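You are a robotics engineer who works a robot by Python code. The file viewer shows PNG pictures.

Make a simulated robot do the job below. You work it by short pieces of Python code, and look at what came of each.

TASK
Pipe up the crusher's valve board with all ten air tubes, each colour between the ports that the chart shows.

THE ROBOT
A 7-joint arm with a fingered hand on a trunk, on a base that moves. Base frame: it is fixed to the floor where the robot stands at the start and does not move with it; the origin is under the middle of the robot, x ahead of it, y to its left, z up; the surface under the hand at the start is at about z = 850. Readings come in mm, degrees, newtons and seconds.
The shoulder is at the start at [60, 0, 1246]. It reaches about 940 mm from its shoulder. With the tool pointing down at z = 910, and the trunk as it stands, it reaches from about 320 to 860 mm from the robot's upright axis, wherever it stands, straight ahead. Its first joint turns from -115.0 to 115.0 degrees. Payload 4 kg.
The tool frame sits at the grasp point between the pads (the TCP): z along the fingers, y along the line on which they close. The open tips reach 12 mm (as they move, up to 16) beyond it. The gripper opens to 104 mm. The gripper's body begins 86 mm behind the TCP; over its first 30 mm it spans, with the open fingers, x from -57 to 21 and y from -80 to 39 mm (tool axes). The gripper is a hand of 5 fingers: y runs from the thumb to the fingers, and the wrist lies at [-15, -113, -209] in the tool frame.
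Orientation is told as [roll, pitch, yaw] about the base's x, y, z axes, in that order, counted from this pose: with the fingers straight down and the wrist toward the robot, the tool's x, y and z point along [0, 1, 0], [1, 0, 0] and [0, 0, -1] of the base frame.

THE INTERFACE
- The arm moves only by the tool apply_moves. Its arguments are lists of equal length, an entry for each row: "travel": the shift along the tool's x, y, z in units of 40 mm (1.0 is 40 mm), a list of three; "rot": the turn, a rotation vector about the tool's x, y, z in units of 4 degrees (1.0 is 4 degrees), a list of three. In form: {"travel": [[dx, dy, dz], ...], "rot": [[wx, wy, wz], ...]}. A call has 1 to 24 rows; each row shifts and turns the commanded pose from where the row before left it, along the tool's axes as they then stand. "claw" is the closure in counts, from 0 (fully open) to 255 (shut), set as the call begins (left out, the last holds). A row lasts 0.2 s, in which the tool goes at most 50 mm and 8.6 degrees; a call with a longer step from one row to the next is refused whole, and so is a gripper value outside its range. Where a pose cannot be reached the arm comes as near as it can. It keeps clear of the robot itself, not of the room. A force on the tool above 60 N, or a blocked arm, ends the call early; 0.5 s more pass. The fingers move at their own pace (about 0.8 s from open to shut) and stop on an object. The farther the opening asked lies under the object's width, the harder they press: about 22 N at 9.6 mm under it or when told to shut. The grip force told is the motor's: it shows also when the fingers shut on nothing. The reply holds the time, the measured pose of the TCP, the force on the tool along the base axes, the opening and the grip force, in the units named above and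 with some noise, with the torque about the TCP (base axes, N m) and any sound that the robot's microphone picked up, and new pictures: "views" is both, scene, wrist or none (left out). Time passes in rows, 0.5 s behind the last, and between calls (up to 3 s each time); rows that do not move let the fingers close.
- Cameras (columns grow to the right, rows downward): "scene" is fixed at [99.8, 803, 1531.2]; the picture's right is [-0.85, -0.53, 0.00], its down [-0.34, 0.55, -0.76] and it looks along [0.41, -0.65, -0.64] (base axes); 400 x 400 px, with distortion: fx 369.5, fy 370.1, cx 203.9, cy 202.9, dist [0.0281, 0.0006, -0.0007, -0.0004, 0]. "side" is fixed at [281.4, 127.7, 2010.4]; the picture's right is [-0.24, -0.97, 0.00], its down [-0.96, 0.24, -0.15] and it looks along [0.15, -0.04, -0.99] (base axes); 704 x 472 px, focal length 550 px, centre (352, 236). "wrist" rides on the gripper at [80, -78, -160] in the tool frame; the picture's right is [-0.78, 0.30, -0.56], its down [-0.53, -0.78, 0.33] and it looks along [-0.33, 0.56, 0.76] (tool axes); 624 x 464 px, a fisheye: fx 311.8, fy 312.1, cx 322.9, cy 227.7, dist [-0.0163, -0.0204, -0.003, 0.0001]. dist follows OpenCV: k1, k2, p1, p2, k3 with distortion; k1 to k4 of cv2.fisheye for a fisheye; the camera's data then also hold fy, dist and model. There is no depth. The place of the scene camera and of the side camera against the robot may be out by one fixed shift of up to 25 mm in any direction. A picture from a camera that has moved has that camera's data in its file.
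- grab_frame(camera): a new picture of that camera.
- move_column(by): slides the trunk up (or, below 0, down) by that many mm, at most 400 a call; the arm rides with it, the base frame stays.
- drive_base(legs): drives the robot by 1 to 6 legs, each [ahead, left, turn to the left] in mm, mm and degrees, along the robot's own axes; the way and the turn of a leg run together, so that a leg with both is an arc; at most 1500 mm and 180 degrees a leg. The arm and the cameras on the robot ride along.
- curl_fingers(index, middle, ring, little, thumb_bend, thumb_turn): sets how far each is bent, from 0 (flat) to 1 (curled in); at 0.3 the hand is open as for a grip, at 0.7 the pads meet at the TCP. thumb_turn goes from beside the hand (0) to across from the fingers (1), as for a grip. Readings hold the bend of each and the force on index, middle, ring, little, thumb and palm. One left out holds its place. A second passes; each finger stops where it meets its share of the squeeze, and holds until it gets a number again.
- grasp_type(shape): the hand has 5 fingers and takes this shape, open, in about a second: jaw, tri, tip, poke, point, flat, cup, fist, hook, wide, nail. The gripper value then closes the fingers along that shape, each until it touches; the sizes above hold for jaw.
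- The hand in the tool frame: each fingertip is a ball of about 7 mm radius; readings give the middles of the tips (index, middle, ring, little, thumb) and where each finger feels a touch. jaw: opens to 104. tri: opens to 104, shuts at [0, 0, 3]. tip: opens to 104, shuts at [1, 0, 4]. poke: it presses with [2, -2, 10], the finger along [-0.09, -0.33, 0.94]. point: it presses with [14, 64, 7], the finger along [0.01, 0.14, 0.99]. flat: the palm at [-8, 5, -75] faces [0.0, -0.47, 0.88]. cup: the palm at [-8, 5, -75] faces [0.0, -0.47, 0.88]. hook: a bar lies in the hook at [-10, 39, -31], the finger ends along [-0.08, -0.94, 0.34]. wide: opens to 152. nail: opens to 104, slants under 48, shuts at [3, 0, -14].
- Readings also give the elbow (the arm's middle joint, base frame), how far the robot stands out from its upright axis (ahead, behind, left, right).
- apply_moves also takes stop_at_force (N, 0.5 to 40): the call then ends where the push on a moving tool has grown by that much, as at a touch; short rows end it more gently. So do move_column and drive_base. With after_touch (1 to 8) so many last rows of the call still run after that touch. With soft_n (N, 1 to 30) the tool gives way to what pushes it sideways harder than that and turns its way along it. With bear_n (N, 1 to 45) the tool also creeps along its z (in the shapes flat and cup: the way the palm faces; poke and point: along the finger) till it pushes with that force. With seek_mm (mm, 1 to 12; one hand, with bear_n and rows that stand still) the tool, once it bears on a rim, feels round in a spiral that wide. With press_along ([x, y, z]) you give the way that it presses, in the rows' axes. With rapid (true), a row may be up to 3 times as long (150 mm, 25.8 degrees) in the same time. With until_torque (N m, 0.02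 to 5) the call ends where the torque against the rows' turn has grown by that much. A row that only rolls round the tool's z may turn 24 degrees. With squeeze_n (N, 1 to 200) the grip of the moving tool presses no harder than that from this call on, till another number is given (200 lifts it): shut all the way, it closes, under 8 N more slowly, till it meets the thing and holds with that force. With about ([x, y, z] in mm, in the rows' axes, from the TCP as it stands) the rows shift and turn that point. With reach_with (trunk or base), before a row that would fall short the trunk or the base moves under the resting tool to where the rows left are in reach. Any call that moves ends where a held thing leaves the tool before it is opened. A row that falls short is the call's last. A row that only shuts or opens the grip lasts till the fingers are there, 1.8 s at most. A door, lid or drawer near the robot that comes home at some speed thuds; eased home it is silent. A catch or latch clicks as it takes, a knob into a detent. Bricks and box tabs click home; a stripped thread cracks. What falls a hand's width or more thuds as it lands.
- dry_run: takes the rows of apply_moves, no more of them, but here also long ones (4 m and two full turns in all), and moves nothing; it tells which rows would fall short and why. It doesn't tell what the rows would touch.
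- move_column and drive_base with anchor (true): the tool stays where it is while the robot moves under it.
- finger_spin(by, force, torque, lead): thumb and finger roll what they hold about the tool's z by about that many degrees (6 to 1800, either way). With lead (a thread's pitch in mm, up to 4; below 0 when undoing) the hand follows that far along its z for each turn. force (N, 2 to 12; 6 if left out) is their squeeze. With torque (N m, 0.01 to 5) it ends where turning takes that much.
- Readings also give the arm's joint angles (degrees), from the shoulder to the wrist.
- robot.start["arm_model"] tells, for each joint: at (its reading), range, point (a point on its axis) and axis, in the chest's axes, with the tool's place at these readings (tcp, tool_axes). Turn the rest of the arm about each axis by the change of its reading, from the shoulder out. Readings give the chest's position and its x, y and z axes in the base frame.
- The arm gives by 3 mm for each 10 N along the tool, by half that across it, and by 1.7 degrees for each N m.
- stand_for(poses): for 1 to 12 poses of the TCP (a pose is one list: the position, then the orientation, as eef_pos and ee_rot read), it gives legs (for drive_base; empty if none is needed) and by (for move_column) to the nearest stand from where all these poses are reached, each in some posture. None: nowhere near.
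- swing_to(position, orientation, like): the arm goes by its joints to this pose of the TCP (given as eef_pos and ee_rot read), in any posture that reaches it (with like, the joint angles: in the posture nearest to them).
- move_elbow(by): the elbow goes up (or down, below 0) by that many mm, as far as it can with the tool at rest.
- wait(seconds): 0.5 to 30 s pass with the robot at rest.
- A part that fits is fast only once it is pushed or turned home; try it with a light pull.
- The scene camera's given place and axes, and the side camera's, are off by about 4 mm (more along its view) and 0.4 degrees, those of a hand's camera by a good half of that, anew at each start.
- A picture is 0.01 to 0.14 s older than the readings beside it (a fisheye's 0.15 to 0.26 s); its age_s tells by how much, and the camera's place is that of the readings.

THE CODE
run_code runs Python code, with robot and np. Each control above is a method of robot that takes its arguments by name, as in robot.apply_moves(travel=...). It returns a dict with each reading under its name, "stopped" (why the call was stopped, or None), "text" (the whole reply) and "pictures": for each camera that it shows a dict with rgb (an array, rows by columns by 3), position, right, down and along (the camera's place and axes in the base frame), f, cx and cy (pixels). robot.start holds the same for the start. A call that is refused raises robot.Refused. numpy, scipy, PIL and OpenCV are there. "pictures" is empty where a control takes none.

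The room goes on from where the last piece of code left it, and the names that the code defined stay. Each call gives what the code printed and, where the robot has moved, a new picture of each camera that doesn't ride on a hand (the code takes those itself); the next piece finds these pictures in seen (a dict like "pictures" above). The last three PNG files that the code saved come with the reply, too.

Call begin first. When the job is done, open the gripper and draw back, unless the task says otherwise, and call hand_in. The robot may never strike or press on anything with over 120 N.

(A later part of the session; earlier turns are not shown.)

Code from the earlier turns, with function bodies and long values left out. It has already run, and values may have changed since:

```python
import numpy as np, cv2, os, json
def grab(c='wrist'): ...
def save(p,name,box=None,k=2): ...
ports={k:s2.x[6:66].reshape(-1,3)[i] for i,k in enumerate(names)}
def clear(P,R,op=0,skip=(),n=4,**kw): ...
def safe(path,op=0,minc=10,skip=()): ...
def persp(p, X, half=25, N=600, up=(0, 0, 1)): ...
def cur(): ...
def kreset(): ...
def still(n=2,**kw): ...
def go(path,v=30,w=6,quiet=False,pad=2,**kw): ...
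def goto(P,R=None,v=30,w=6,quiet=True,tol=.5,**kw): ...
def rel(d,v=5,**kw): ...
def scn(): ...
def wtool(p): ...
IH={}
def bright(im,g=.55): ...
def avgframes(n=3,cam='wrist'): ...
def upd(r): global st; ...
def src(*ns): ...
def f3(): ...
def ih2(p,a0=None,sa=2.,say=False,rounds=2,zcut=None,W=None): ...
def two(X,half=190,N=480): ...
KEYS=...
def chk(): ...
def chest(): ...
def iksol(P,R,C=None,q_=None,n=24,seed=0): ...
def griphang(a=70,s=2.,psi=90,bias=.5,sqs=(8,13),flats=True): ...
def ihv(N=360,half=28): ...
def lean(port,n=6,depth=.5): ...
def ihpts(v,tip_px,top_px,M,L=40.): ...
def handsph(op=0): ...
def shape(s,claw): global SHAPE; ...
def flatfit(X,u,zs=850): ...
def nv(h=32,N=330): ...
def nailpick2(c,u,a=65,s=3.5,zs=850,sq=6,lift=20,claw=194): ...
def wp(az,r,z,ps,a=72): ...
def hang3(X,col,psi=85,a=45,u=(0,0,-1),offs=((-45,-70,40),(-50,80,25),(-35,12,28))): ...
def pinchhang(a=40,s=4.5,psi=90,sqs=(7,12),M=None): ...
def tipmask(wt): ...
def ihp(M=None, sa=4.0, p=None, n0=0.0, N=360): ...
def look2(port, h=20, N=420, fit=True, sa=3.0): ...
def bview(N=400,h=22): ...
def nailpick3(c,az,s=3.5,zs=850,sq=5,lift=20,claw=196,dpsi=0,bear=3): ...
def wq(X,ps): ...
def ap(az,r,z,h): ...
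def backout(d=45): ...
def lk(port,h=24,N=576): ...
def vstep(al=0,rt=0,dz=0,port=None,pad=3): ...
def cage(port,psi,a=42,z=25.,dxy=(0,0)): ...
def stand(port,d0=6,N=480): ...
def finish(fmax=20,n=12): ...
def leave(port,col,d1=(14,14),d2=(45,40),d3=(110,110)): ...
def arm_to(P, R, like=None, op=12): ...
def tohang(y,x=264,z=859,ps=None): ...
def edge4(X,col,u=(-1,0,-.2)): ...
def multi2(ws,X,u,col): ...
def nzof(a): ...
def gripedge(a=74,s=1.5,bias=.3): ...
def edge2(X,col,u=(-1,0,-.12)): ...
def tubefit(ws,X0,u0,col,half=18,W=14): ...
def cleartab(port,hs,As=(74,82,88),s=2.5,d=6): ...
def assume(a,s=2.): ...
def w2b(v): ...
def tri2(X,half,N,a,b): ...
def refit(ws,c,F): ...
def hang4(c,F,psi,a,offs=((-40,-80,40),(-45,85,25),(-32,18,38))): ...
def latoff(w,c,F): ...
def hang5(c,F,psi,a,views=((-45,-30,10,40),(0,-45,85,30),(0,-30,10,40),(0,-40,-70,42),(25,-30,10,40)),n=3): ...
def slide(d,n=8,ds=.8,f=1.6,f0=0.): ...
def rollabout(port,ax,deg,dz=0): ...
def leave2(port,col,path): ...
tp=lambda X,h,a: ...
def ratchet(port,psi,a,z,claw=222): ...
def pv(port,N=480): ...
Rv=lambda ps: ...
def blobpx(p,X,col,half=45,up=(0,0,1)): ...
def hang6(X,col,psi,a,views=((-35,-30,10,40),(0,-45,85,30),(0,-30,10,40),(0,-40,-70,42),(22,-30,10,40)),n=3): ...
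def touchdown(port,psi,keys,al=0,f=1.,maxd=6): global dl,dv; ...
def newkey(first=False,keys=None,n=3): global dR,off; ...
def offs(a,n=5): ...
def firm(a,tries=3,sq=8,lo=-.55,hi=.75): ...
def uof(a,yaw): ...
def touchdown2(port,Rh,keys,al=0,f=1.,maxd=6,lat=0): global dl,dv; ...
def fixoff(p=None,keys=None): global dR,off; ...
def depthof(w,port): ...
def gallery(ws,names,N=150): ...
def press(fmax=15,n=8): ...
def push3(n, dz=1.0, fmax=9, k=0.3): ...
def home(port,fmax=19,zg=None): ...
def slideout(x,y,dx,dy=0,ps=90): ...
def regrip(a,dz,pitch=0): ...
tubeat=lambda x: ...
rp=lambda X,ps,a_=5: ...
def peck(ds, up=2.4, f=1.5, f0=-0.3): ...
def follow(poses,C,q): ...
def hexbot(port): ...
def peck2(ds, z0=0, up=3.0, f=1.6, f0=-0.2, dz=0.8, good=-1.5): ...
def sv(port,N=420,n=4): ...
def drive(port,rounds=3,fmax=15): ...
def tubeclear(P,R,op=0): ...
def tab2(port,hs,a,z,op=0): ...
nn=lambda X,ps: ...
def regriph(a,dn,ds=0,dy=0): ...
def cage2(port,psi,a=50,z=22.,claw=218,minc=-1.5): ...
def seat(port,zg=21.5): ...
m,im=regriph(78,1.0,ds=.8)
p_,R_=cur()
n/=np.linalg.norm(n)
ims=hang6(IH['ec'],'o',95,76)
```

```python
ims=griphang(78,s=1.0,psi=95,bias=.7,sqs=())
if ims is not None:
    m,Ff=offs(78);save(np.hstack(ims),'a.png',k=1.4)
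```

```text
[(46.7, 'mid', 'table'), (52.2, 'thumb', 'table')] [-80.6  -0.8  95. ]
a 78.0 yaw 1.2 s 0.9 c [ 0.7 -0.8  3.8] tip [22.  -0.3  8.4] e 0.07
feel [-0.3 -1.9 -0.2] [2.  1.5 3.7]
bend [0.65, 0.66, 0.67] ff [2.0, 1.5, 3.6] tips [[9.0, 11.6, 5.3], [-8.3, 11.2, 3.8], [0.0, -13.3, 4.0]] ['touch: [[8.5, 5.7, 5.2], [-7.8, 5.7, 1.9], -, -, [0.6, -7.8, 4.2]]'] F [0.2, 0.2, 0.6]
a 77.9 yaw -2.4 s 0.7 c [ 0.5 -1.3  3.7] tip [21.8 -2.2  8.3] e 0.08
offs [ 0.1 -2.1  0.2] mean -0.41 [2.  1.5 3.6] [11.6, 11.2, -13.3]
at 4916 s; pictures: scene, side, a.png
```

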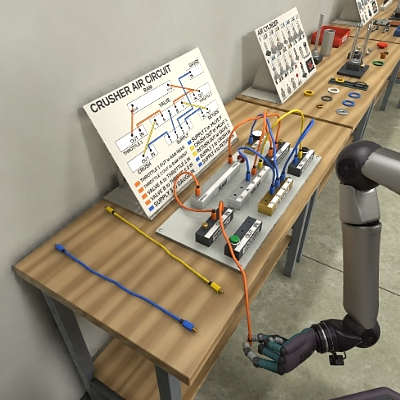

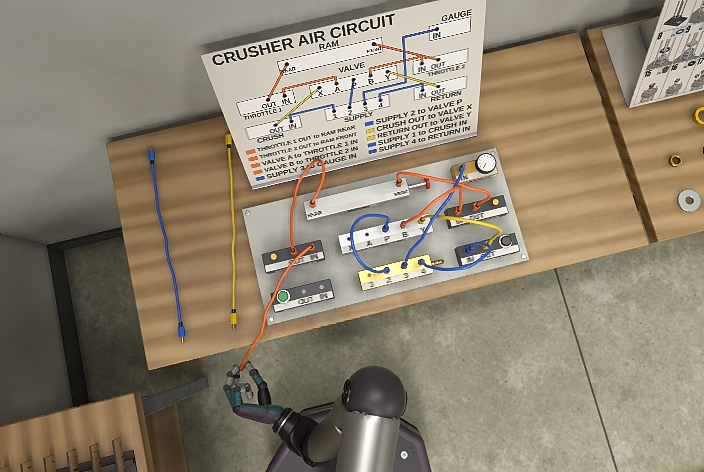

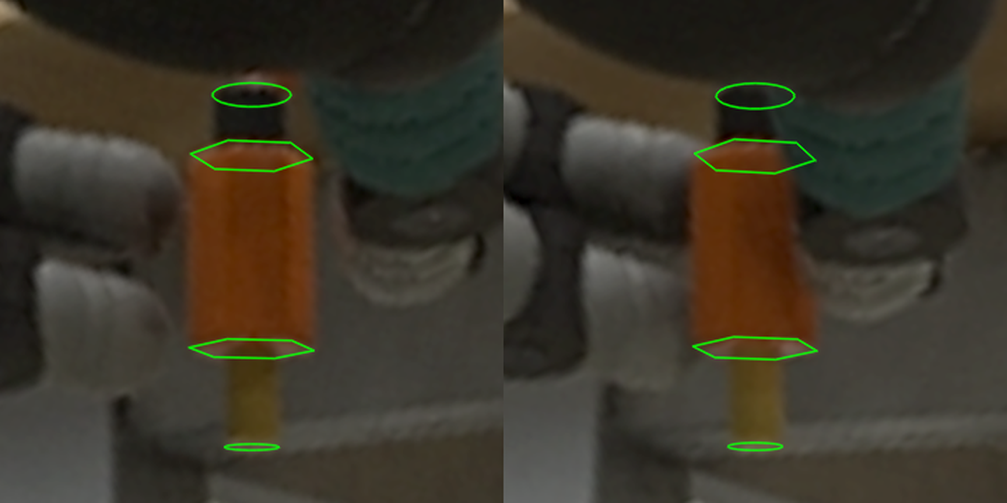

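```python
still(3,squeeze_n=5);m,Ff=offs(78,4)
still(3,squeeze_n=6.5);m,Ff=offs(78,5);f3();ih2(avgframes(2),78,3.);im=ihv();save(im,'a.png',k=1.3)
```

```text
offs [ 0.1 -2.6 -0.9] mean -1.09 [3.  2.1 5.3] [11.4, 11.4, -12.8]
offs [ 0.9 -3.3 -1.1] mean -1.16 [3.8 2.3 6.3] [11.8, 12.1, -12.8]
bend [0.66, 0.66, 0.66] ff [3.8, 2.3, 6.3] tips [[8.7, 11.8, 4.3], [-9.3, 12.1, 4.1], [0.0, -12.8, 3.0]] ['touch: [[8.8, 6.4, 4.9], [-9.0, 7.5, 0.2], -, -, [1.3, -6.7, 2.3]]'] F [0.3, -0.8, -0.1]
a 78.2 yaw -5.4 s 0.3 c [ 0.2 -0.3  3.6] tip [21.4 -2.4  8. ] e 0.11
at 4919 s; pictures: scene, side, a.png
```

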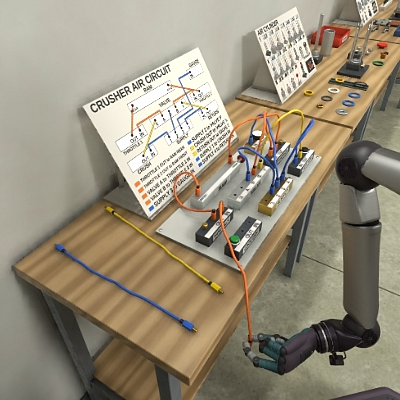

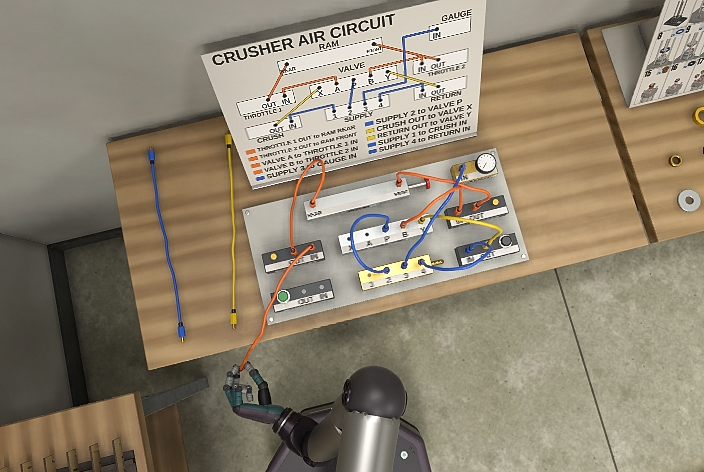

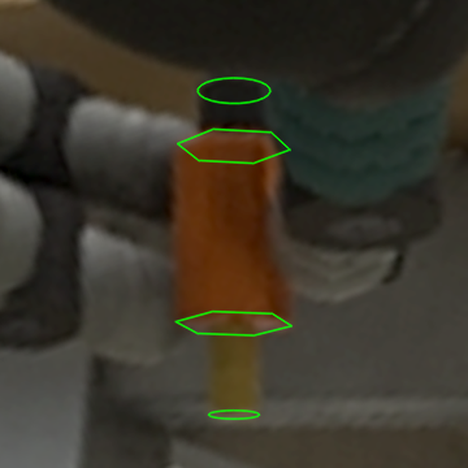

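```python
still(10);m,Ff=offs(78,5)
rel([0,0,25],v=8,quiet=True);m,Ff=offs(78,5);f3();ih2(avgframes(2),78,3.);im=ihv();save(im,'a.png',k=1.3)
```

```text
offs [ 0.5 -2.9 -0.5] mean -0.85 [4.1 2.  6.4] [11.9, 11.1, -12.8]
offs [ 0.  -2.5 -0.3] mean -0.79 [4.  2.1 6.1] [11.9, 11.1, -12.8]
bend [0.67, 0.67, 0.67] ff [4.0, 2.2, 6.1] tips [[8.3, 11.9, 3.9], [-9.3, 11.1, 3.6], [0.0, -12.8, 3.0]] ['touch: [[8.0, 5.7, 4.0], [-8.4, 5.8, 1.2], -, -, [0.3, -7.5, 2.6]]'] F [-0.2, -1.1, -0.7]
a 78.1 yaw -5.2 s -0.2 c [-0.4 -0.6  3.7] tip [20.8 -2.6  8.2] e 0.09
at 4925 s; pictures: scene, side, a.png
```

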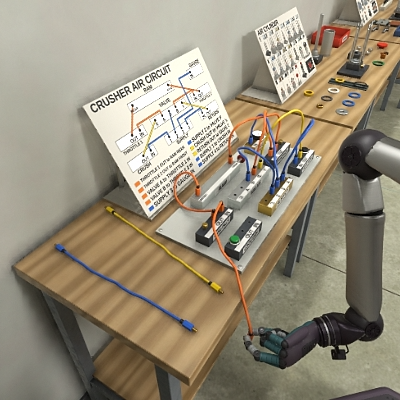

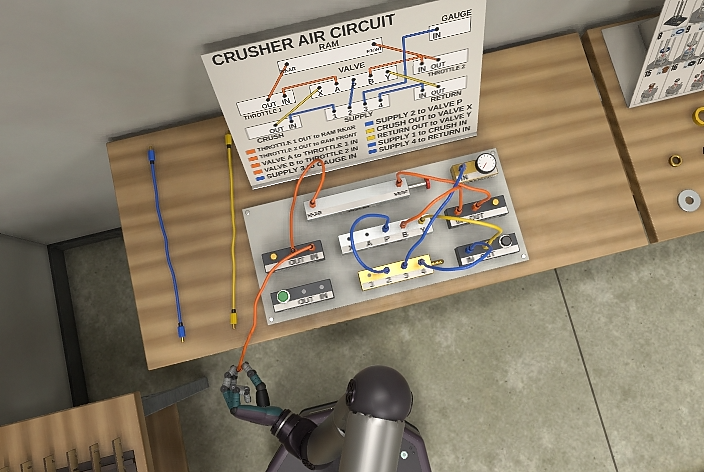

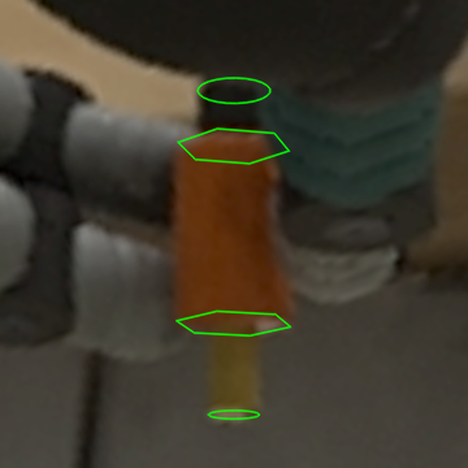

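```python
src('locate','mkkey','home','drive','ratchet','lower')
for h in (140,):
  for bx,by in ((-210,265),(-150,265),(-100,265),(-150,150),(-100,150),(-100,50),(-150,50)):
    o=[]
    for X_,h_,a_ in ((ports['A']+[0,0,22],h,78),(ports['A']+[0,0,22],110,50),([303,190,1050],h,70),([260,380,1000],180,78)):
        P,R=tp(X_,h_,a_);s=iksol(P,R,C=[bx+4,by,1250],q_=np.array([27.,85,13,116,-62,-82,-122]))
        o.append((round(s[0][0]),np.round(s[0][2]).tolist()) if s else None)
    print(bx,by,o)
```

```text
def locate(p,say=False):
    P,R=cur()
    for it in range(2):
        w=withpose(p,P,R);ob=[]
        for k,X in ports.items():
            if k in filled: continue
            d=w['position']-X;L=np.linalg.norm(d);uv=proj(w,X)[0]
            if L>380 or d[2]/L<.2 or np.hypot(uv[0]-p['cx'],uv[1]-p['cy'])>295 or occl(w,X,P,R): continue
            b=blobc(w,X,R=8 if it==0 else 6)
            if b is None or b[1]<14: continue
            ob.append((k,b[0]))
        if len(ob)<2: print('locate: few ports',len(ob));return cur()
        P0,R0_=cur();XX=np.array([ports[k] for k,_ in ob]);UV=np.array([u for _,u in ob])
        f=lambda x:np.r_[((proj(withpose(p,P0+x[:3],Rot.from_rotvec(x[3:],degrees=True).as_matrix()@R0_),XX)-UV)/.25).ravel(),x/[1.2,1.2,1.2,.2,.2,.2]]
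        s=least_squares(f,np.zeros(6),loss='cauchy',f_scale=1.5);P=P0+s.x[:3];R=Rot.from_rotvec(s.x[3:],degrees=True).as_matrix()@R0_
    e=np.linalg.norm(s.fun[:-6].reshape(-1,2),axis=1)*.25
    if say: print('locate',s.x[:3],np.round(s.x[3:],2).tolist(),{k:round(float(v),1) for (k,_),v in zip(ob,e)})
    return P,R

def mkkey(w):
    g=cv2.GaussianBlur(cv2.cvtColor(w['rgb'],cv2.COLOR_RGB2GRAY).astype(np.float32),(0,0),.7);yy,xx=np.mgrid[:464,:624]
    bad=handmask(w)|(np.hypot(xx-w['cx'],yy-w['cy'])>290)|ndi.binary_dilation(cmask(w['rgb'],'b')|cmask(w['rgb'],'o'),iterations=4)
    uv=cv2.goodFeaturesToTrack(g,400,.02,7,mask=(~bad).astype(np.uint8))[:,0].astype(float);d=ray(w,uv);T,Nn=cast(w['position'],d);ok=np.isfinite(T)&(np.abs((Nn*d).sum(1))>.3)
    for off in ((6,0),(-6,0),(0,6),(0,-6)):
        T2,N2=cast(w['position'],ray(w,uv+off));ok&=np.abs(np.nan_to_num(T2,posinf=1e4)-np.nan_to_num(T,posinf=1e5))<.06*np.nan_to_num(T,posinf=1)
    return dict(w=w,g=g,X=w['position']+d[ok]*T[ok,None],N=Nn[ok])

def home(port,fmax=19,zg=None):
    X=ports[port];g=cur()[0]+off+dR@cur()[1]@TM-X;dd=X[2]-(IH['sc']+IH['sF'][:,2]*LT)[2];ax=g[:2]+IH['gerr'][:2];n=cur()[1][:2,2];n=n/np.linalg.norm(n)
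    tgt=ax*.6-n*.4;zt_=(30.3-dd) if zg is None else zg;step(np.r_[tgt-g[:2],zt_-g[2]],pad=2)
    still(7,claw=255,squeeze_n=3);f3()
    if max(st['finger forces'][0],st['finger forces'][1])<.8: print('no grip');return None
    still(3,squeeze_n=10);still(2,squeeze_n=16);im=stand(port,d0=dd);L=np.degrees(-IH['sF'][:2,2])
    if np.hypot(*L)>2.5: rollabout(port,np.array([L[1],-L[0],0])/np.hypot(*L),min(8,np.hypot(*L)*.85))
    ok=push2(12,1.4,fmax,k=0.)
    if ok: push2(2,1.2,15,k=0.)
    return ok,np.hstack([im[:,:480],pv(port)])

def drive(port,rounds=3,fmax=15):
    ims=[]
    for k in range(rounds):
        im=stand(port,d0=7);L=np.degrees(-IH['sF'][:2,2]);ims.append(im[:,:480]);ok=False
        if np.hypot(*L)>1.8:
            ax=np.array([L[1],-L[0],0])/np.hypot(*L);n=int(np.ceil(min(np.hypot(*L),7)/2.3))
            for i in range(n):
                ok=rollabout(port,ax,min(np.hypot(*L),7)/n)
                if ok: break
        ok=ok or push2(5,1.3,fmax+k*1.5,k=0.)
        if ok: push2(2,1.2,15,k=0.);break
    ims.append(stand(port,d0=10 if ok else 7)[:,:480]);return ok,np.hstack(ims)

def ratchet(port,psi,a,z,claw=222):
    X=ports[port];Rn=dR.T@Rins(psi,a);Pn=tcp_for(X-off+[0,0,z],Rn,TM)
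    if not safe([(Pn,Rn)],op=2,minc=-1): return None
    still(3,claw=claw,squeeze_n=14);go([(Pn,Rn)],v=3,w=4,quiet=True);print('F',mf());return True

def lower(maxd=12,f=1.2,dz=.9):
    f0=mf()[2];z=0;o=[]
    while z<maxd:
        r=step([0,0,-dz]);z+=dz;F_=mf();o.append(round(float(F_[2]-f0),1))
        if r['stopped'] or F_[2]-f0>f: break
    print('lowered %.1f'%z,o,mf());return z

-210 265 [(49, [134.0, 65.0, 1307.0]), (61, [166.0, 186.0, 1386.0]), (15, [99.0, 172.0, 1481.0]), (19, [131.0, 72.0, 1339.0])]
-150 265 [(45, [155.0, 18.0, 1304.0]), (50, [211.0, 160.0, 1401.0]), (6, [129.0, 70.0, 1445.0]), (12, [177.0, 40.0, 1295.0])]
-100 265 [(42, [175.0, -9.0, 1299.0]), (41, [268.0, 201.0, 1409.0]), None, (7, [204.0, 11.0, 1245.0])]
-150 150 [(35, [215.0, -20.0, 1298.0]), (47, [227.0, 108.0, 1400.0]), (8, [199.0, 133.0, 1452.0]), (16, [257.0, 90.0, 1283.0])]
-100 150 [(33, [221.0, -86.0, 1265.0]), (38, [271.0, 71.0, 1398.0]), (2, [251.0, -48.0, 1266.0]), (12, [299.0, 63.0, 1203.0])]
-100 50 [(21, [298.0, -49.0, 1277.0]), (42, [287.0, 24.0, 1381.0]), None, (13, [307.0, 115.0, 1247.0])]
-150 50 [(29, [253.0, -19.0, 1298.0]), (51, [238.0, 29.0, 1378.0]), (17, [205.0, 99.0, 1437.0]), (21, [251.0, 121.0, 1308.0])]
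at 4925 s; pictures: none, as the robot has not moved
```

```python
upd(robot.move_column(by=70));kreset();still(2);chk()
p_,R_=cur();print(p_,chest()[0])
path=[tp([258,385,930],182,78),tp([275,360,1010],175,78)]
if safe(path,op=0,minc=20): go(path,v=14,w=3,quiet=True)
m,Ff=offs(78,3);chk();save(two([380,250,950],220),'a.png',k=1)
```

```text
ff [3.5, 2.4, 6.0] tips [[9.4, 11.1, 3.4], [-9.3, 11.1, 3.6], [-1.2, -12.7, 3.1]] F [ 0.1  0.2 -0.2] q [24.0, 98.0, 15.0, 110.0, -61.0, -82.0, -115.0]
[252.8 393.7 851.6] [-204.9  263.3 1245.2]
offs [ 0.5 -1.6 -0.1] mean -0.34 [3.8 2.5 6.7] [11.1, 11.1, -13.5]
ff [3.8, 2.5, 6.7] tips [[9.4, 11.1, 3.4], [-9.3, 11.1, 3.6], [-0.1, -13.5, 3.3]] F [-0.5 -0.4 -0.7] q [30.0, 69.0, 25.0, 134.0, -42.0, -77.0, -115.0]
at 4931 s; pictures: scene, side, a.png
```

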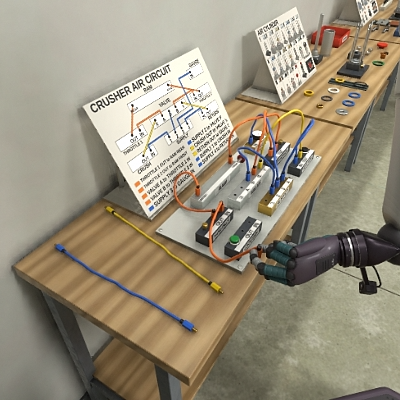

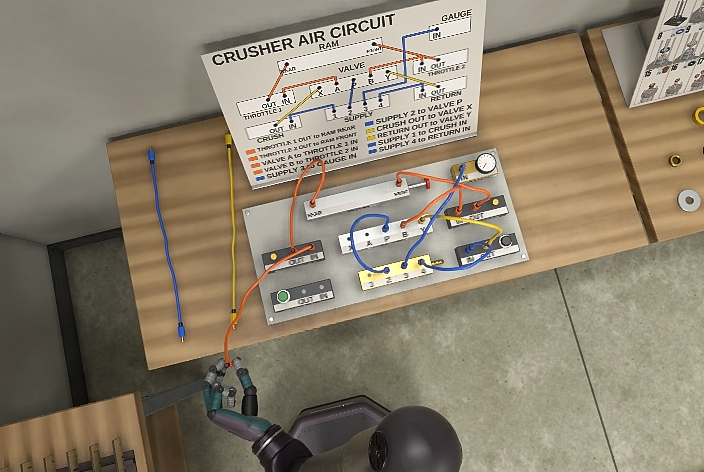

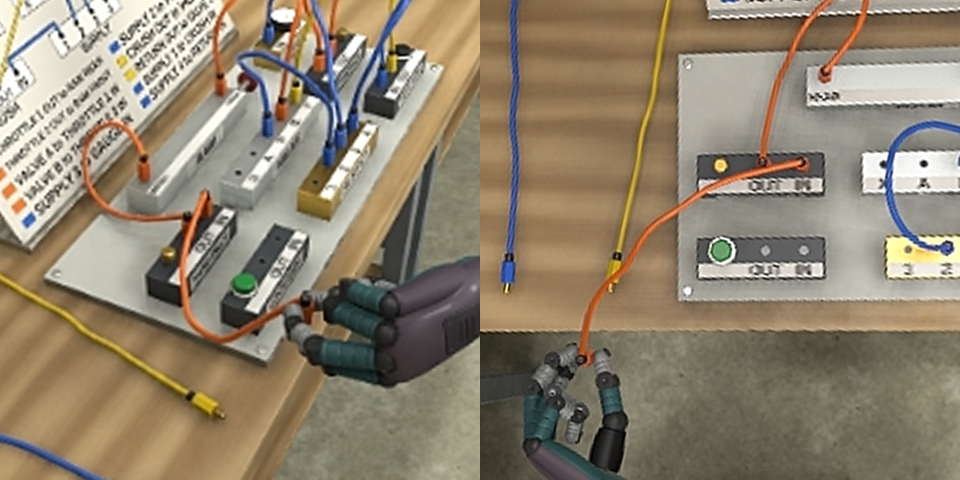

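```python
root=ports['T1IN']+[0,0,33]
pts=[([350,340,1090],172),([440,280,1150],168),([480,200,1170],165)]
for X_,h_ in pts: print(X_,np.linalg.norm(np.array(X_)+[0,0,18]-root))
path=[tp(X_,h_,78) for X_,h_ in pts]
if safe(path,op=0,minc=20):
    go(path[:2],v=14,w=3,quiet=True)
m,Ff=offs(78,3);chk();save(two([430,220,1020],220),'a.png',k=1)
```

```text
[350, 340, 1090] 267.48686816564054
[440, 280, 1150] 264.55629315087305
[480, 200, 1170] 264.78577293380135
offs [ 0.6 -1.  -0.2] mean -0.20 [4.  2.4 6.7] [11.1, 11.1, -13.5]
ff [4.0, 2.4, 6.6] tips [[9.4, 11.1, 3.4], [-9.3, 11.1, 3.6], [-0.1, -13.5, 3.3]] F [ 0.2 -0.3 -0.4] q [39.0, 44.0, 37.0, 117.0, -40.0, -45.0, -86.0]
at 4936 s; pictures: scene, side, a.png
```

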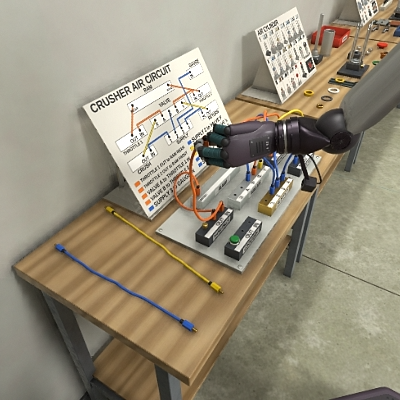

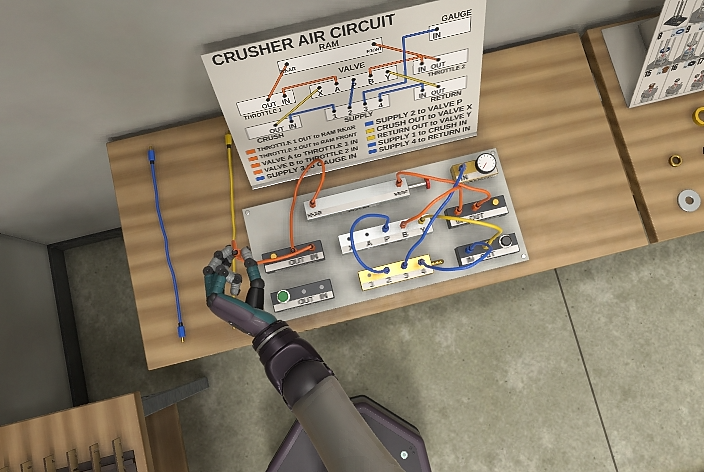

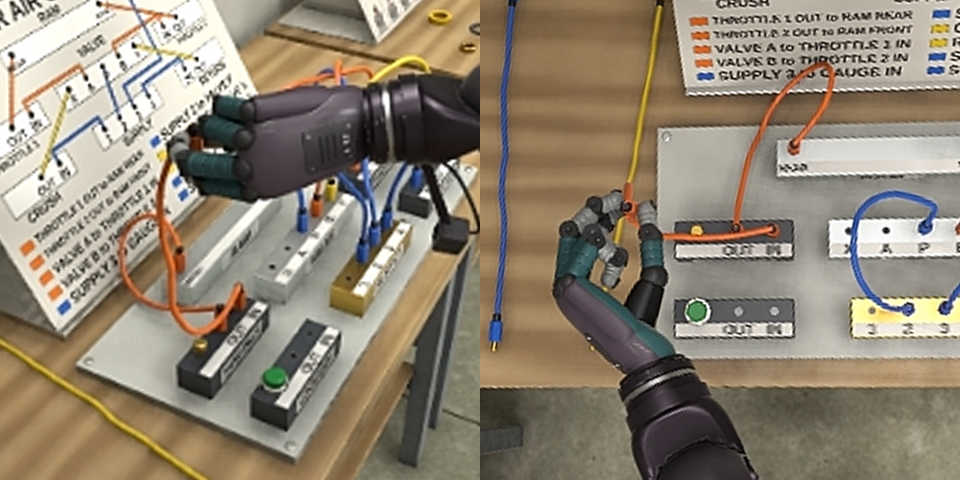

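```python
path=[tp([490,230,1195],166,78),tp([490,175,1215],165,78)]
if safe(path,op=0,minc=20):
    go(path,v=10,w=3,quiet=True,stop_at_force=3)
m,Ff=offs(78,3);chk();save(np.hstack([persp(scn(),[470,175,1060],200,600)['rgb'],persp(grab(),[470,175,1060],200,600,up=(1,0,0))['rgb']]),'a.png',k=1)
```

```text
offs [ 0.7 -2.6 -1.6] mean -1.25 [3.8 2.6 6.3] [11.1, 11.1, -13.5]
ff [3.8, 2.6, 6.2] tips [[9.4, 11.1, 3.4], [-9.3, 11.1, 3.6], [-0.1, -13.5, 3.3]] F [-0.5  0.2  0.2] q [51.0, 42.0, 42.0, 103.0, -62.0, -34.0, -63.0]
at 4943 s; pictures: scene, side, a.png
```

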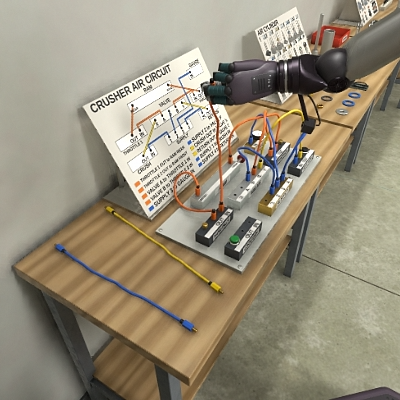

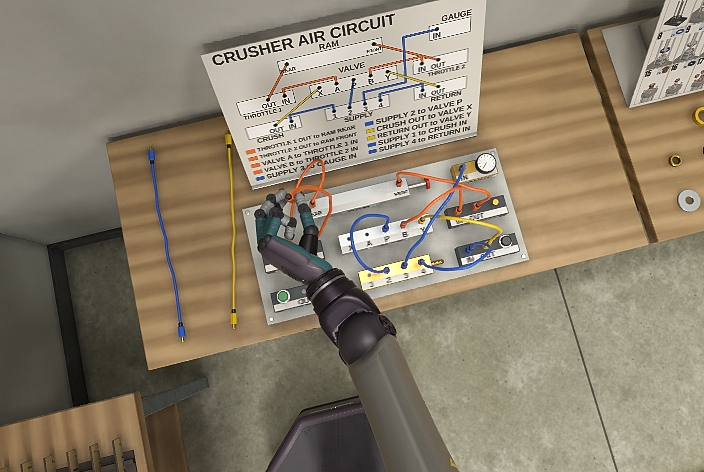

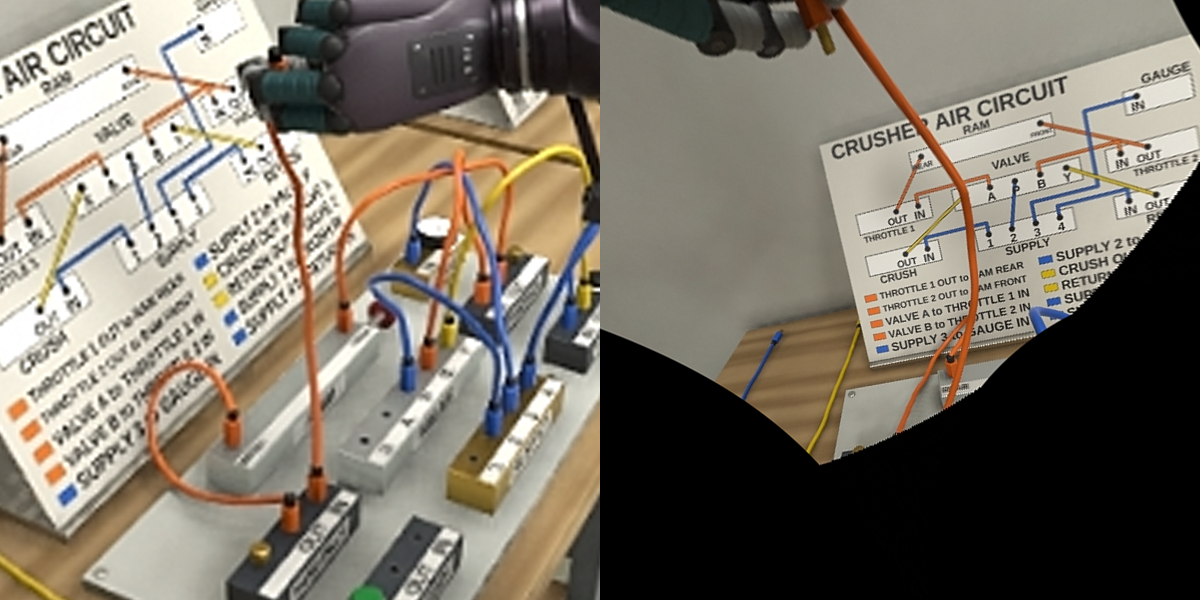

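```python
path=[tp([430,195,1170],162,78),tp([375,205,1095],158,78)]
if safe(path,op=0,minc=20):
    go(path,v=10,w=3,quiet=True,stop_at_force=3)
m,Ff=offs(78,3);chk();save(two([430,175,1030],200,560),'a.png',k=1)
```

```text
offs [ 0.7 -3.  -1. ] mean -1.08 [3.8 2.5 6.3] [11.1, 11.1, -13.5]
ff [3.8, 2.5, 6.3] tips [[9.4, 11.1, 3.4], [-9.3, 11.1, 3.6], [-0.1, -13.5, 3.3]] F [-0.3  0.2 -0.3] q [45.0, 49.0, 31.0, 127.0, -36.0, -59.0, -97.0]
at 4951 s; pictures: scene, side, a.png
```

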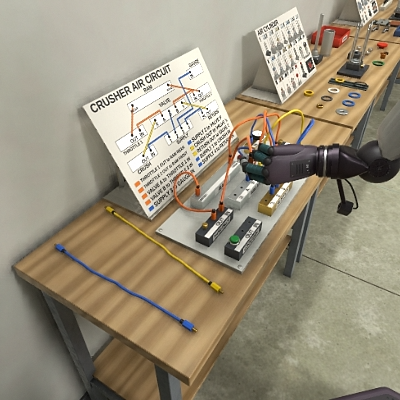

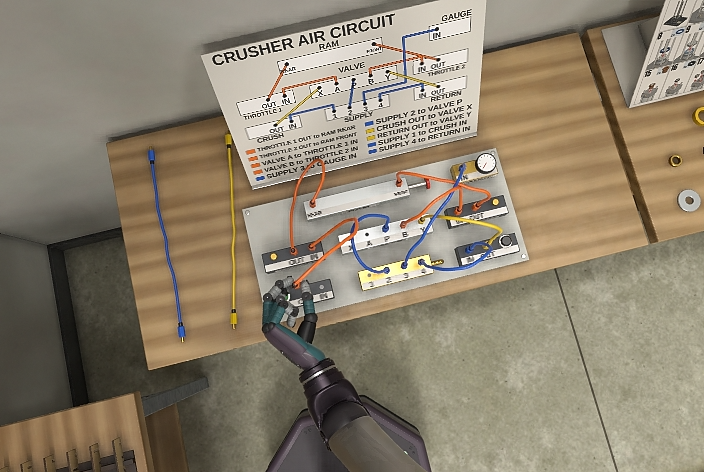

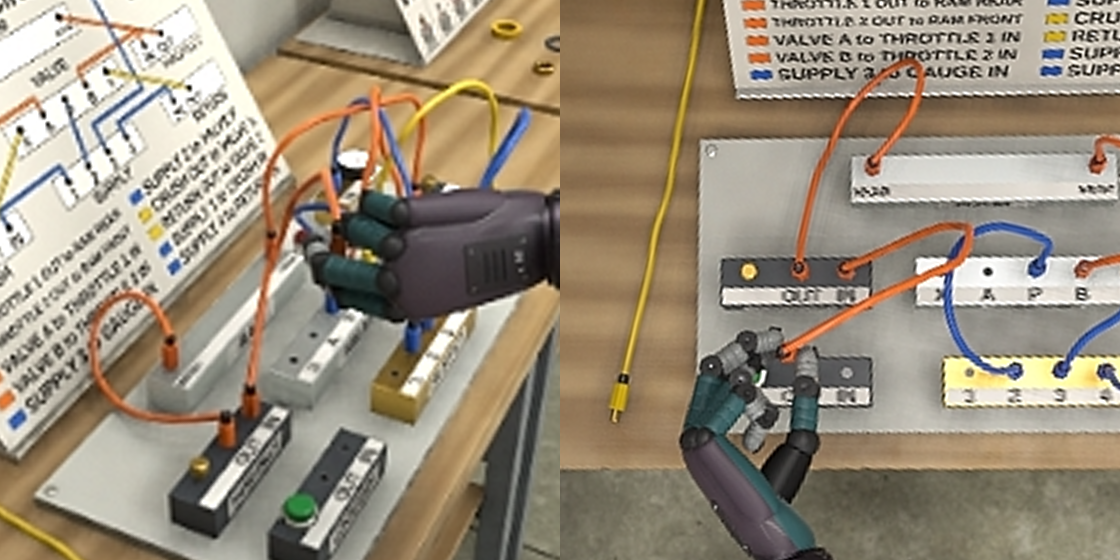

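```python
path=[tp([360,200,1040],152,78),tp([362,185,1000],148,76)]
if safe(path,op=0,minc=10):
    go(path,v=8,w=3,quiet=True,stop_at_force=3)
m,Ff=offs(78,3);chk();save(two([430,150,1000],170,560),'a.png',k=1);save(bright(grab()['rgb'],.8),'b.png',k=1.5)
```

```text
offs [ 0.7 -2.7 -1.4] mean -1.20 [3.8 2.4 6.2] [11.1, 11.1, -13.5]
ff [3.8, 2.4, 6.2] tips [[9.4, 11.1, 3.4], [-9.3, 11.1, 3.6], [-0.1, -13.5, 3.3]] F [-0.6 -0.2  0. ] q [41.0, 67.0, 27.0, 122.0, -28.0, -72.0, -107.0]
at 4957 s; pictures: scene, side, a.png, b.png
```

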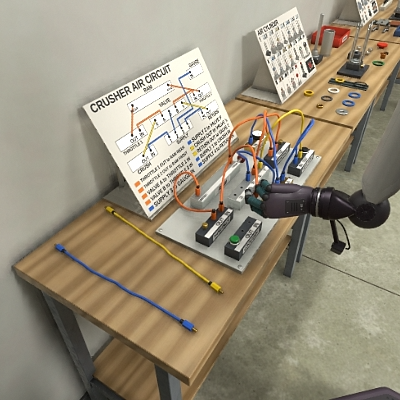

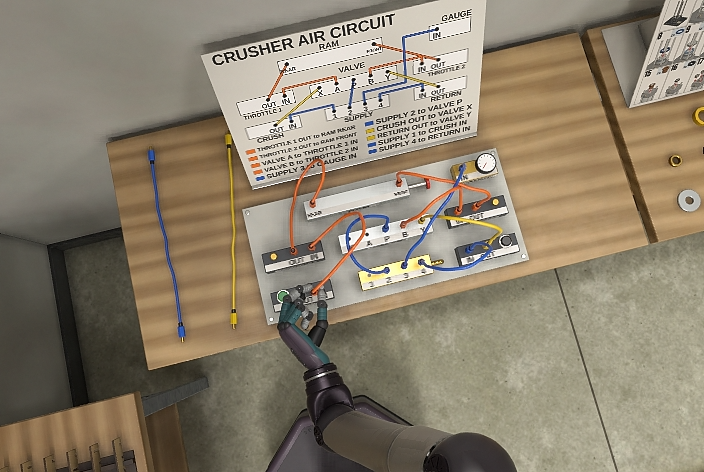

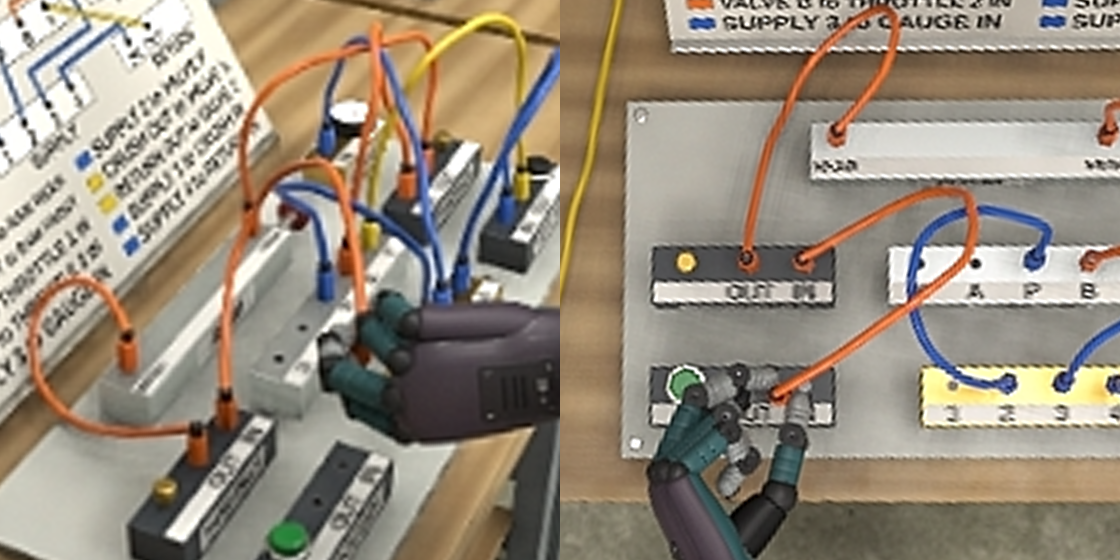

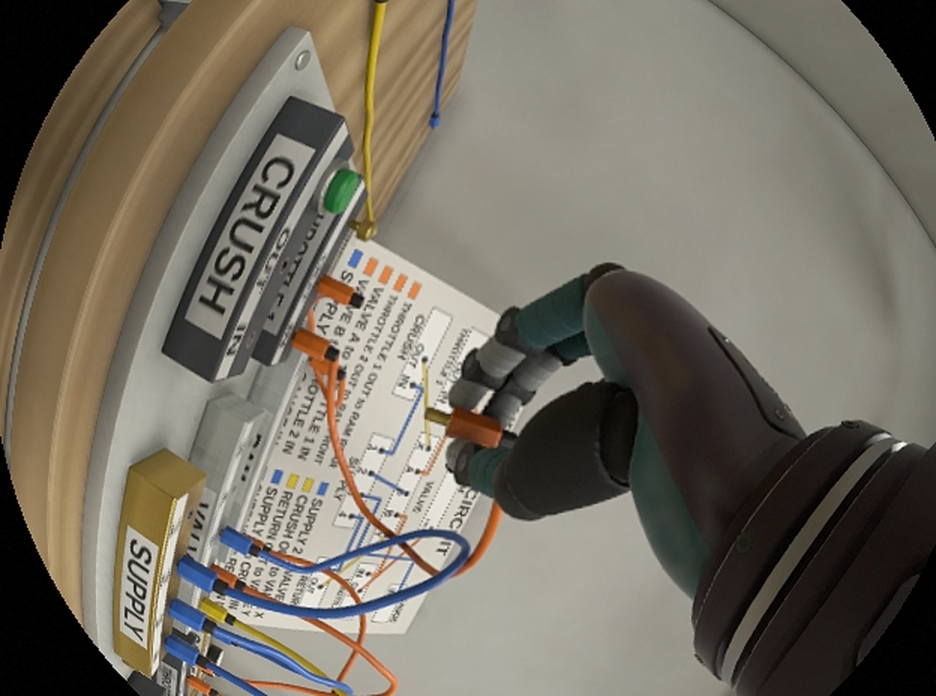

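```python
off=np.zeros(3);dR=np.eye(3)
path=[tp([380,170,1000],143,50)]
print(tubeclear(*path[0]))
if safe(path,op=0,minc=10):
    goto(*path[0],v=8,w=3)
    im=newkey(first=True,n=4);print(off);save(im,'a.png',k=1.5)
chk()
```

```text
(np.float64(67.02160847934547), 'thumb', 'S2P')
locate [ 0.4 -0.3 -0.6] [0.13, -0.06, -0.04] {'X': 0.1, 'A': 0.0, 'COUT': 0.4, 'CIN': 0.3, 'S1': 0.1}
[ 0.4 -0.3 -0.6]
ff [3.8, 2.4, 6.3] tips [[9.4, 11.1, 3.4], [-9.3, 11.1, 3.6], [-0.1, -13.5, 3.3]] F [-0.1  0.1  0.1] q [45.0, 54.0, 34.0, 118.0, -15.0, -36.0, -90.0]
at 4960 s; pictures: scene, side, a.png
```

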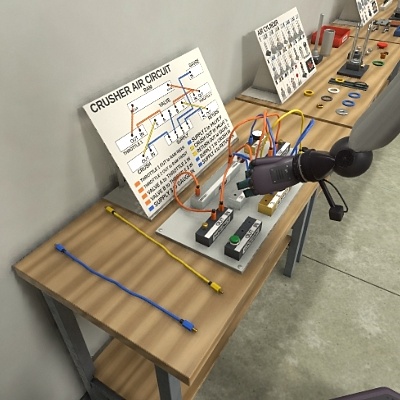

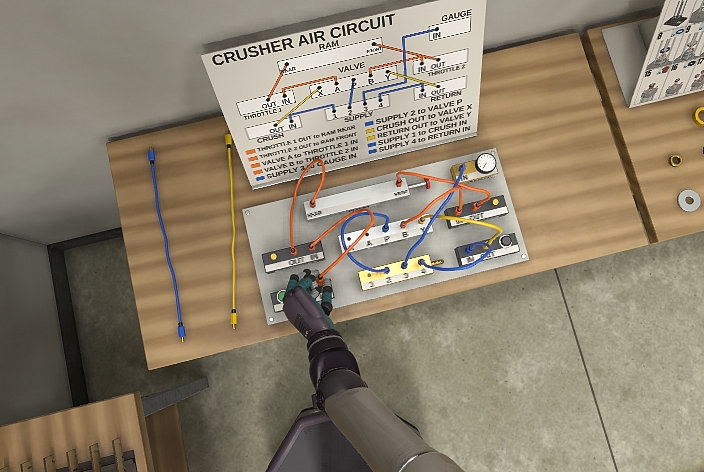

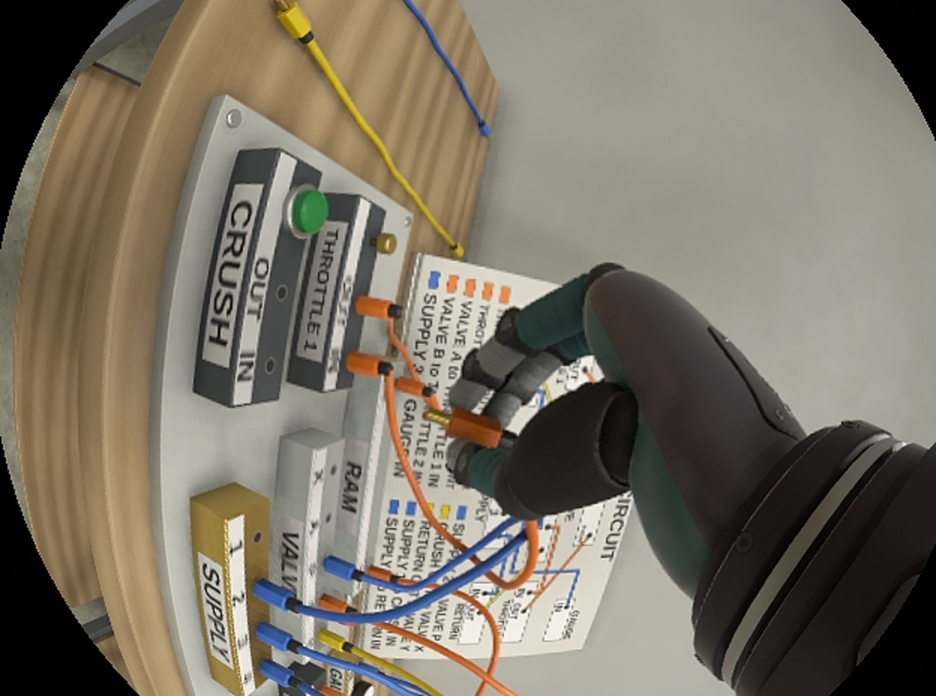

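```python
KA=[KEYS[-1]]
for X_,h_,a_ in (([398,142,975],141,60),([418,110,958],140,70)):
    path=[tp(X_,h_,a_)];print(tubeclear(*path[0]),clear(*path[0],n=2))
    if not safe(path,op=0,minc=5): break
    goto(*path[0],v=7,w=3);im=newkey(keys=KA[-2:]);KA.append(KEYS[-1]);print(off);chk()
save(im,'a.png',k=1.5);save(two([430,110,980],150,560),'b.png',k=1);offs(78,3)
```

```text
(np.float64(50.637818895180686), 'curl', 'S2P') [(51.7, 'index', 'P_T1IN'), (57.9, 'mid', 'P_T1IN')]
rloc [-1.  -0.4  0.7] [0.06, 0.25, 0.01] n 147 near 106 med px 0.15
[-1.  -0.4  0.7]
ff [3.8, 2.4, 6.3] tips [[9.4, 11.1, 3.4], [-9.3, 11.1, 3.6], [-0.1, -13.5, 3.3]] F [-0.4  0.   0.1] q [43.0, 62.0, 30.0, 114.0, -18.0, -49.0, -96.0]
(np.float64(29.655828632584086), 'curl', 'S2P') [(37.8, 'index', 'P_T1IN'), (45.1, 'mid', 'P_T1IN')]
rloc [-0.3  1.  -0.7] [0.1, -0.0, 0.09] n 181 near 126 med px 0.21
[-0.3  1.  -0.7]
ff [3.7, 2.5, 6.3] tips [[9.4, 11.1, 3.4], [-9.3, 11.1, 3.6], [-0.1, -13.5, 3.3]] F [-0.3  0.3 -0.1] q [42.0, 71.0, 26.0, 108.0, -24.0, -59.0, -100.0]
offs [ 0.8 -3.1 -0.5] mean -0.84 [3.7 2.4 6.3] [11.1, 11.1, -13.5]
at 4965 s; pictures: scene, side, a.png, b.png
```

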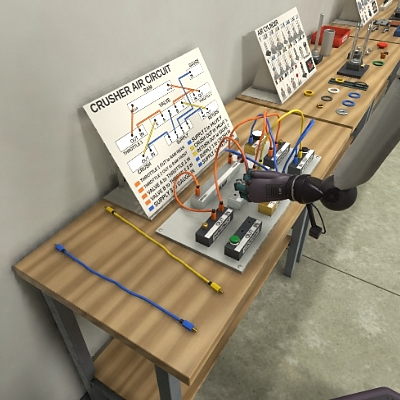

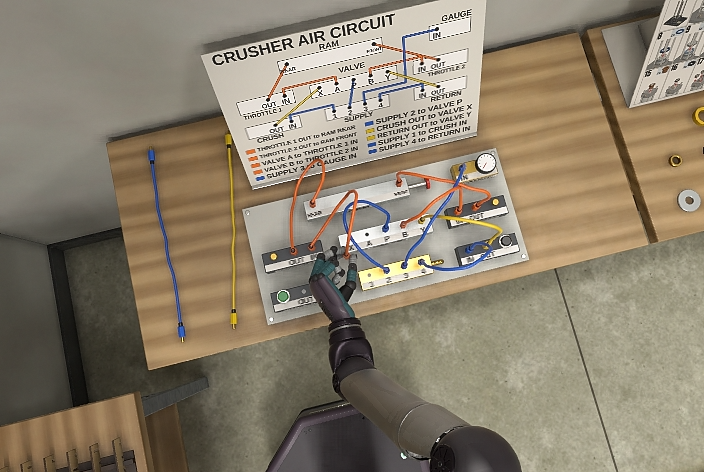

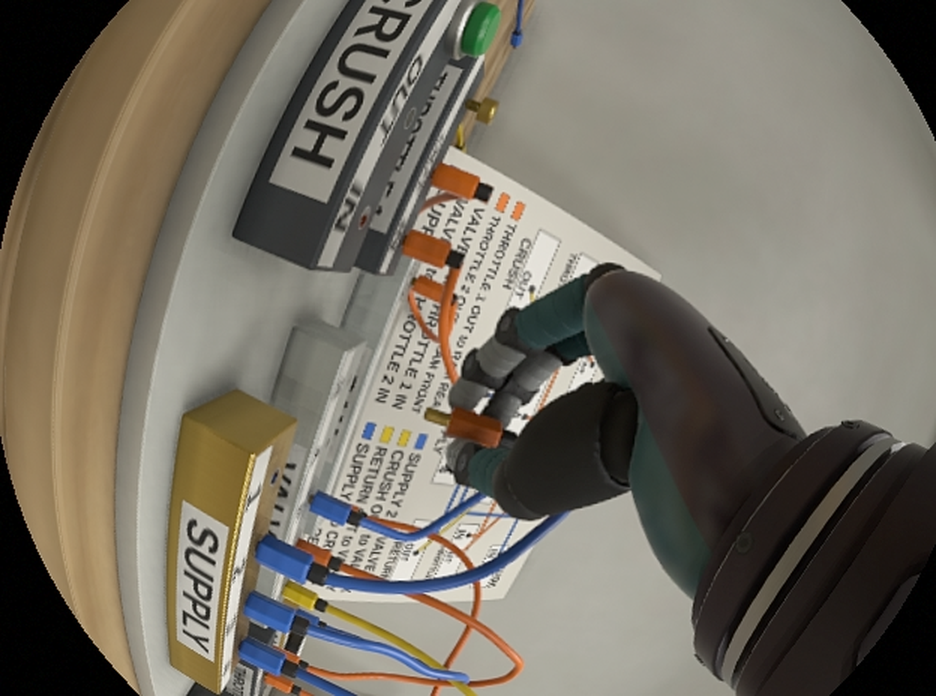

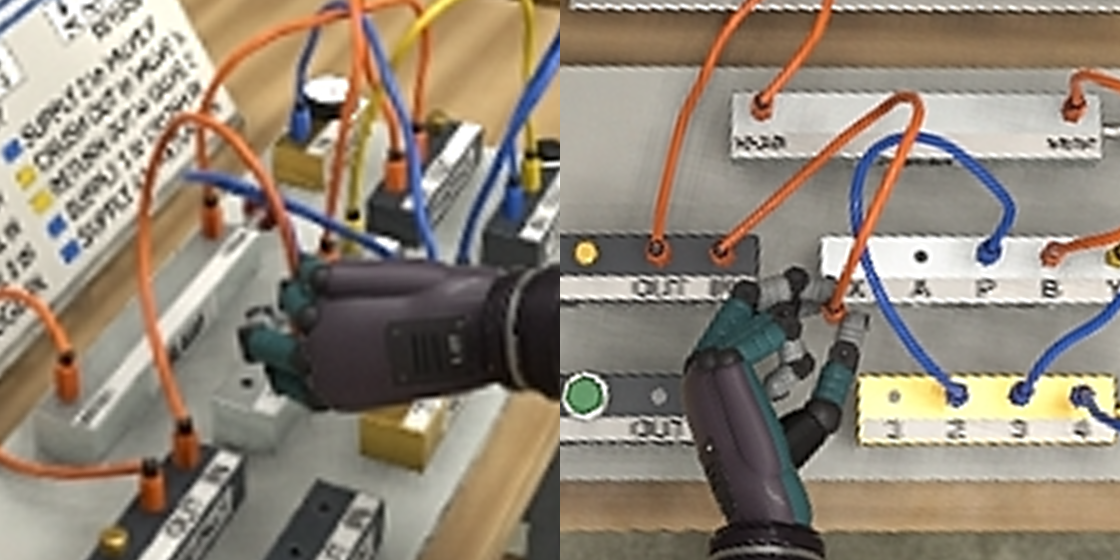

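```python
path=[tp([436,88,938],138,77)];print(tubeclear(*path[0]),clear(*path[0],n=2))
if safe(path,op=0,minc=5):
    goto(*path[0],v=6,w=3);im=newkey(keys=KA[-3:]);KA.append(KEYS[-1]);print(off);chk()
    offs(78,4);ih2(avgframes(3),78,3.);i2=ihv(N=500)
    save(np.hstack([i2,bright(persp(wtool(IH['p']),IH['c'],28,500,up=-IH['u'])['rgb'],.65)]),'a.png',k=1);save(two([440,90,960],120,560),'b.png',k=1)
```

```text
(np.float64(36.58208489744702), 'curl', 'S2P') [(28.8, 'index', 'P_T1IN'), (30.7, 'index', 'valve')]
rloc [-0.2  0.2  0.4] [0.06, -0.06, 0.01] n 158 near 90 med px 0.15
[-0.2  0.2  0.4]
ff [3.8, 2.5, 6.5] tips [[9.4, 11.1, 3.4], [-9.3, 11.1, 3.6], [-0.1, -13.5, 3.3]] F [ 0.5 -0.2 -0.2] q [41.0, 78.0, 24.0, 100.0, -26.0, -66.0, -102.0]
offs [ 1.  -2.6 -0.7] mean -0.76 [3.8 2.5 6.6] [11.1, 11.1, -13.5]
a 72.9 yaw -4.7 s -0.3 c [-0.5 -0.   3.9] tip [20.3 -1.8 10.3] e 0.43
at 4968 s; pictures: scene, side, a.png, b.png
```

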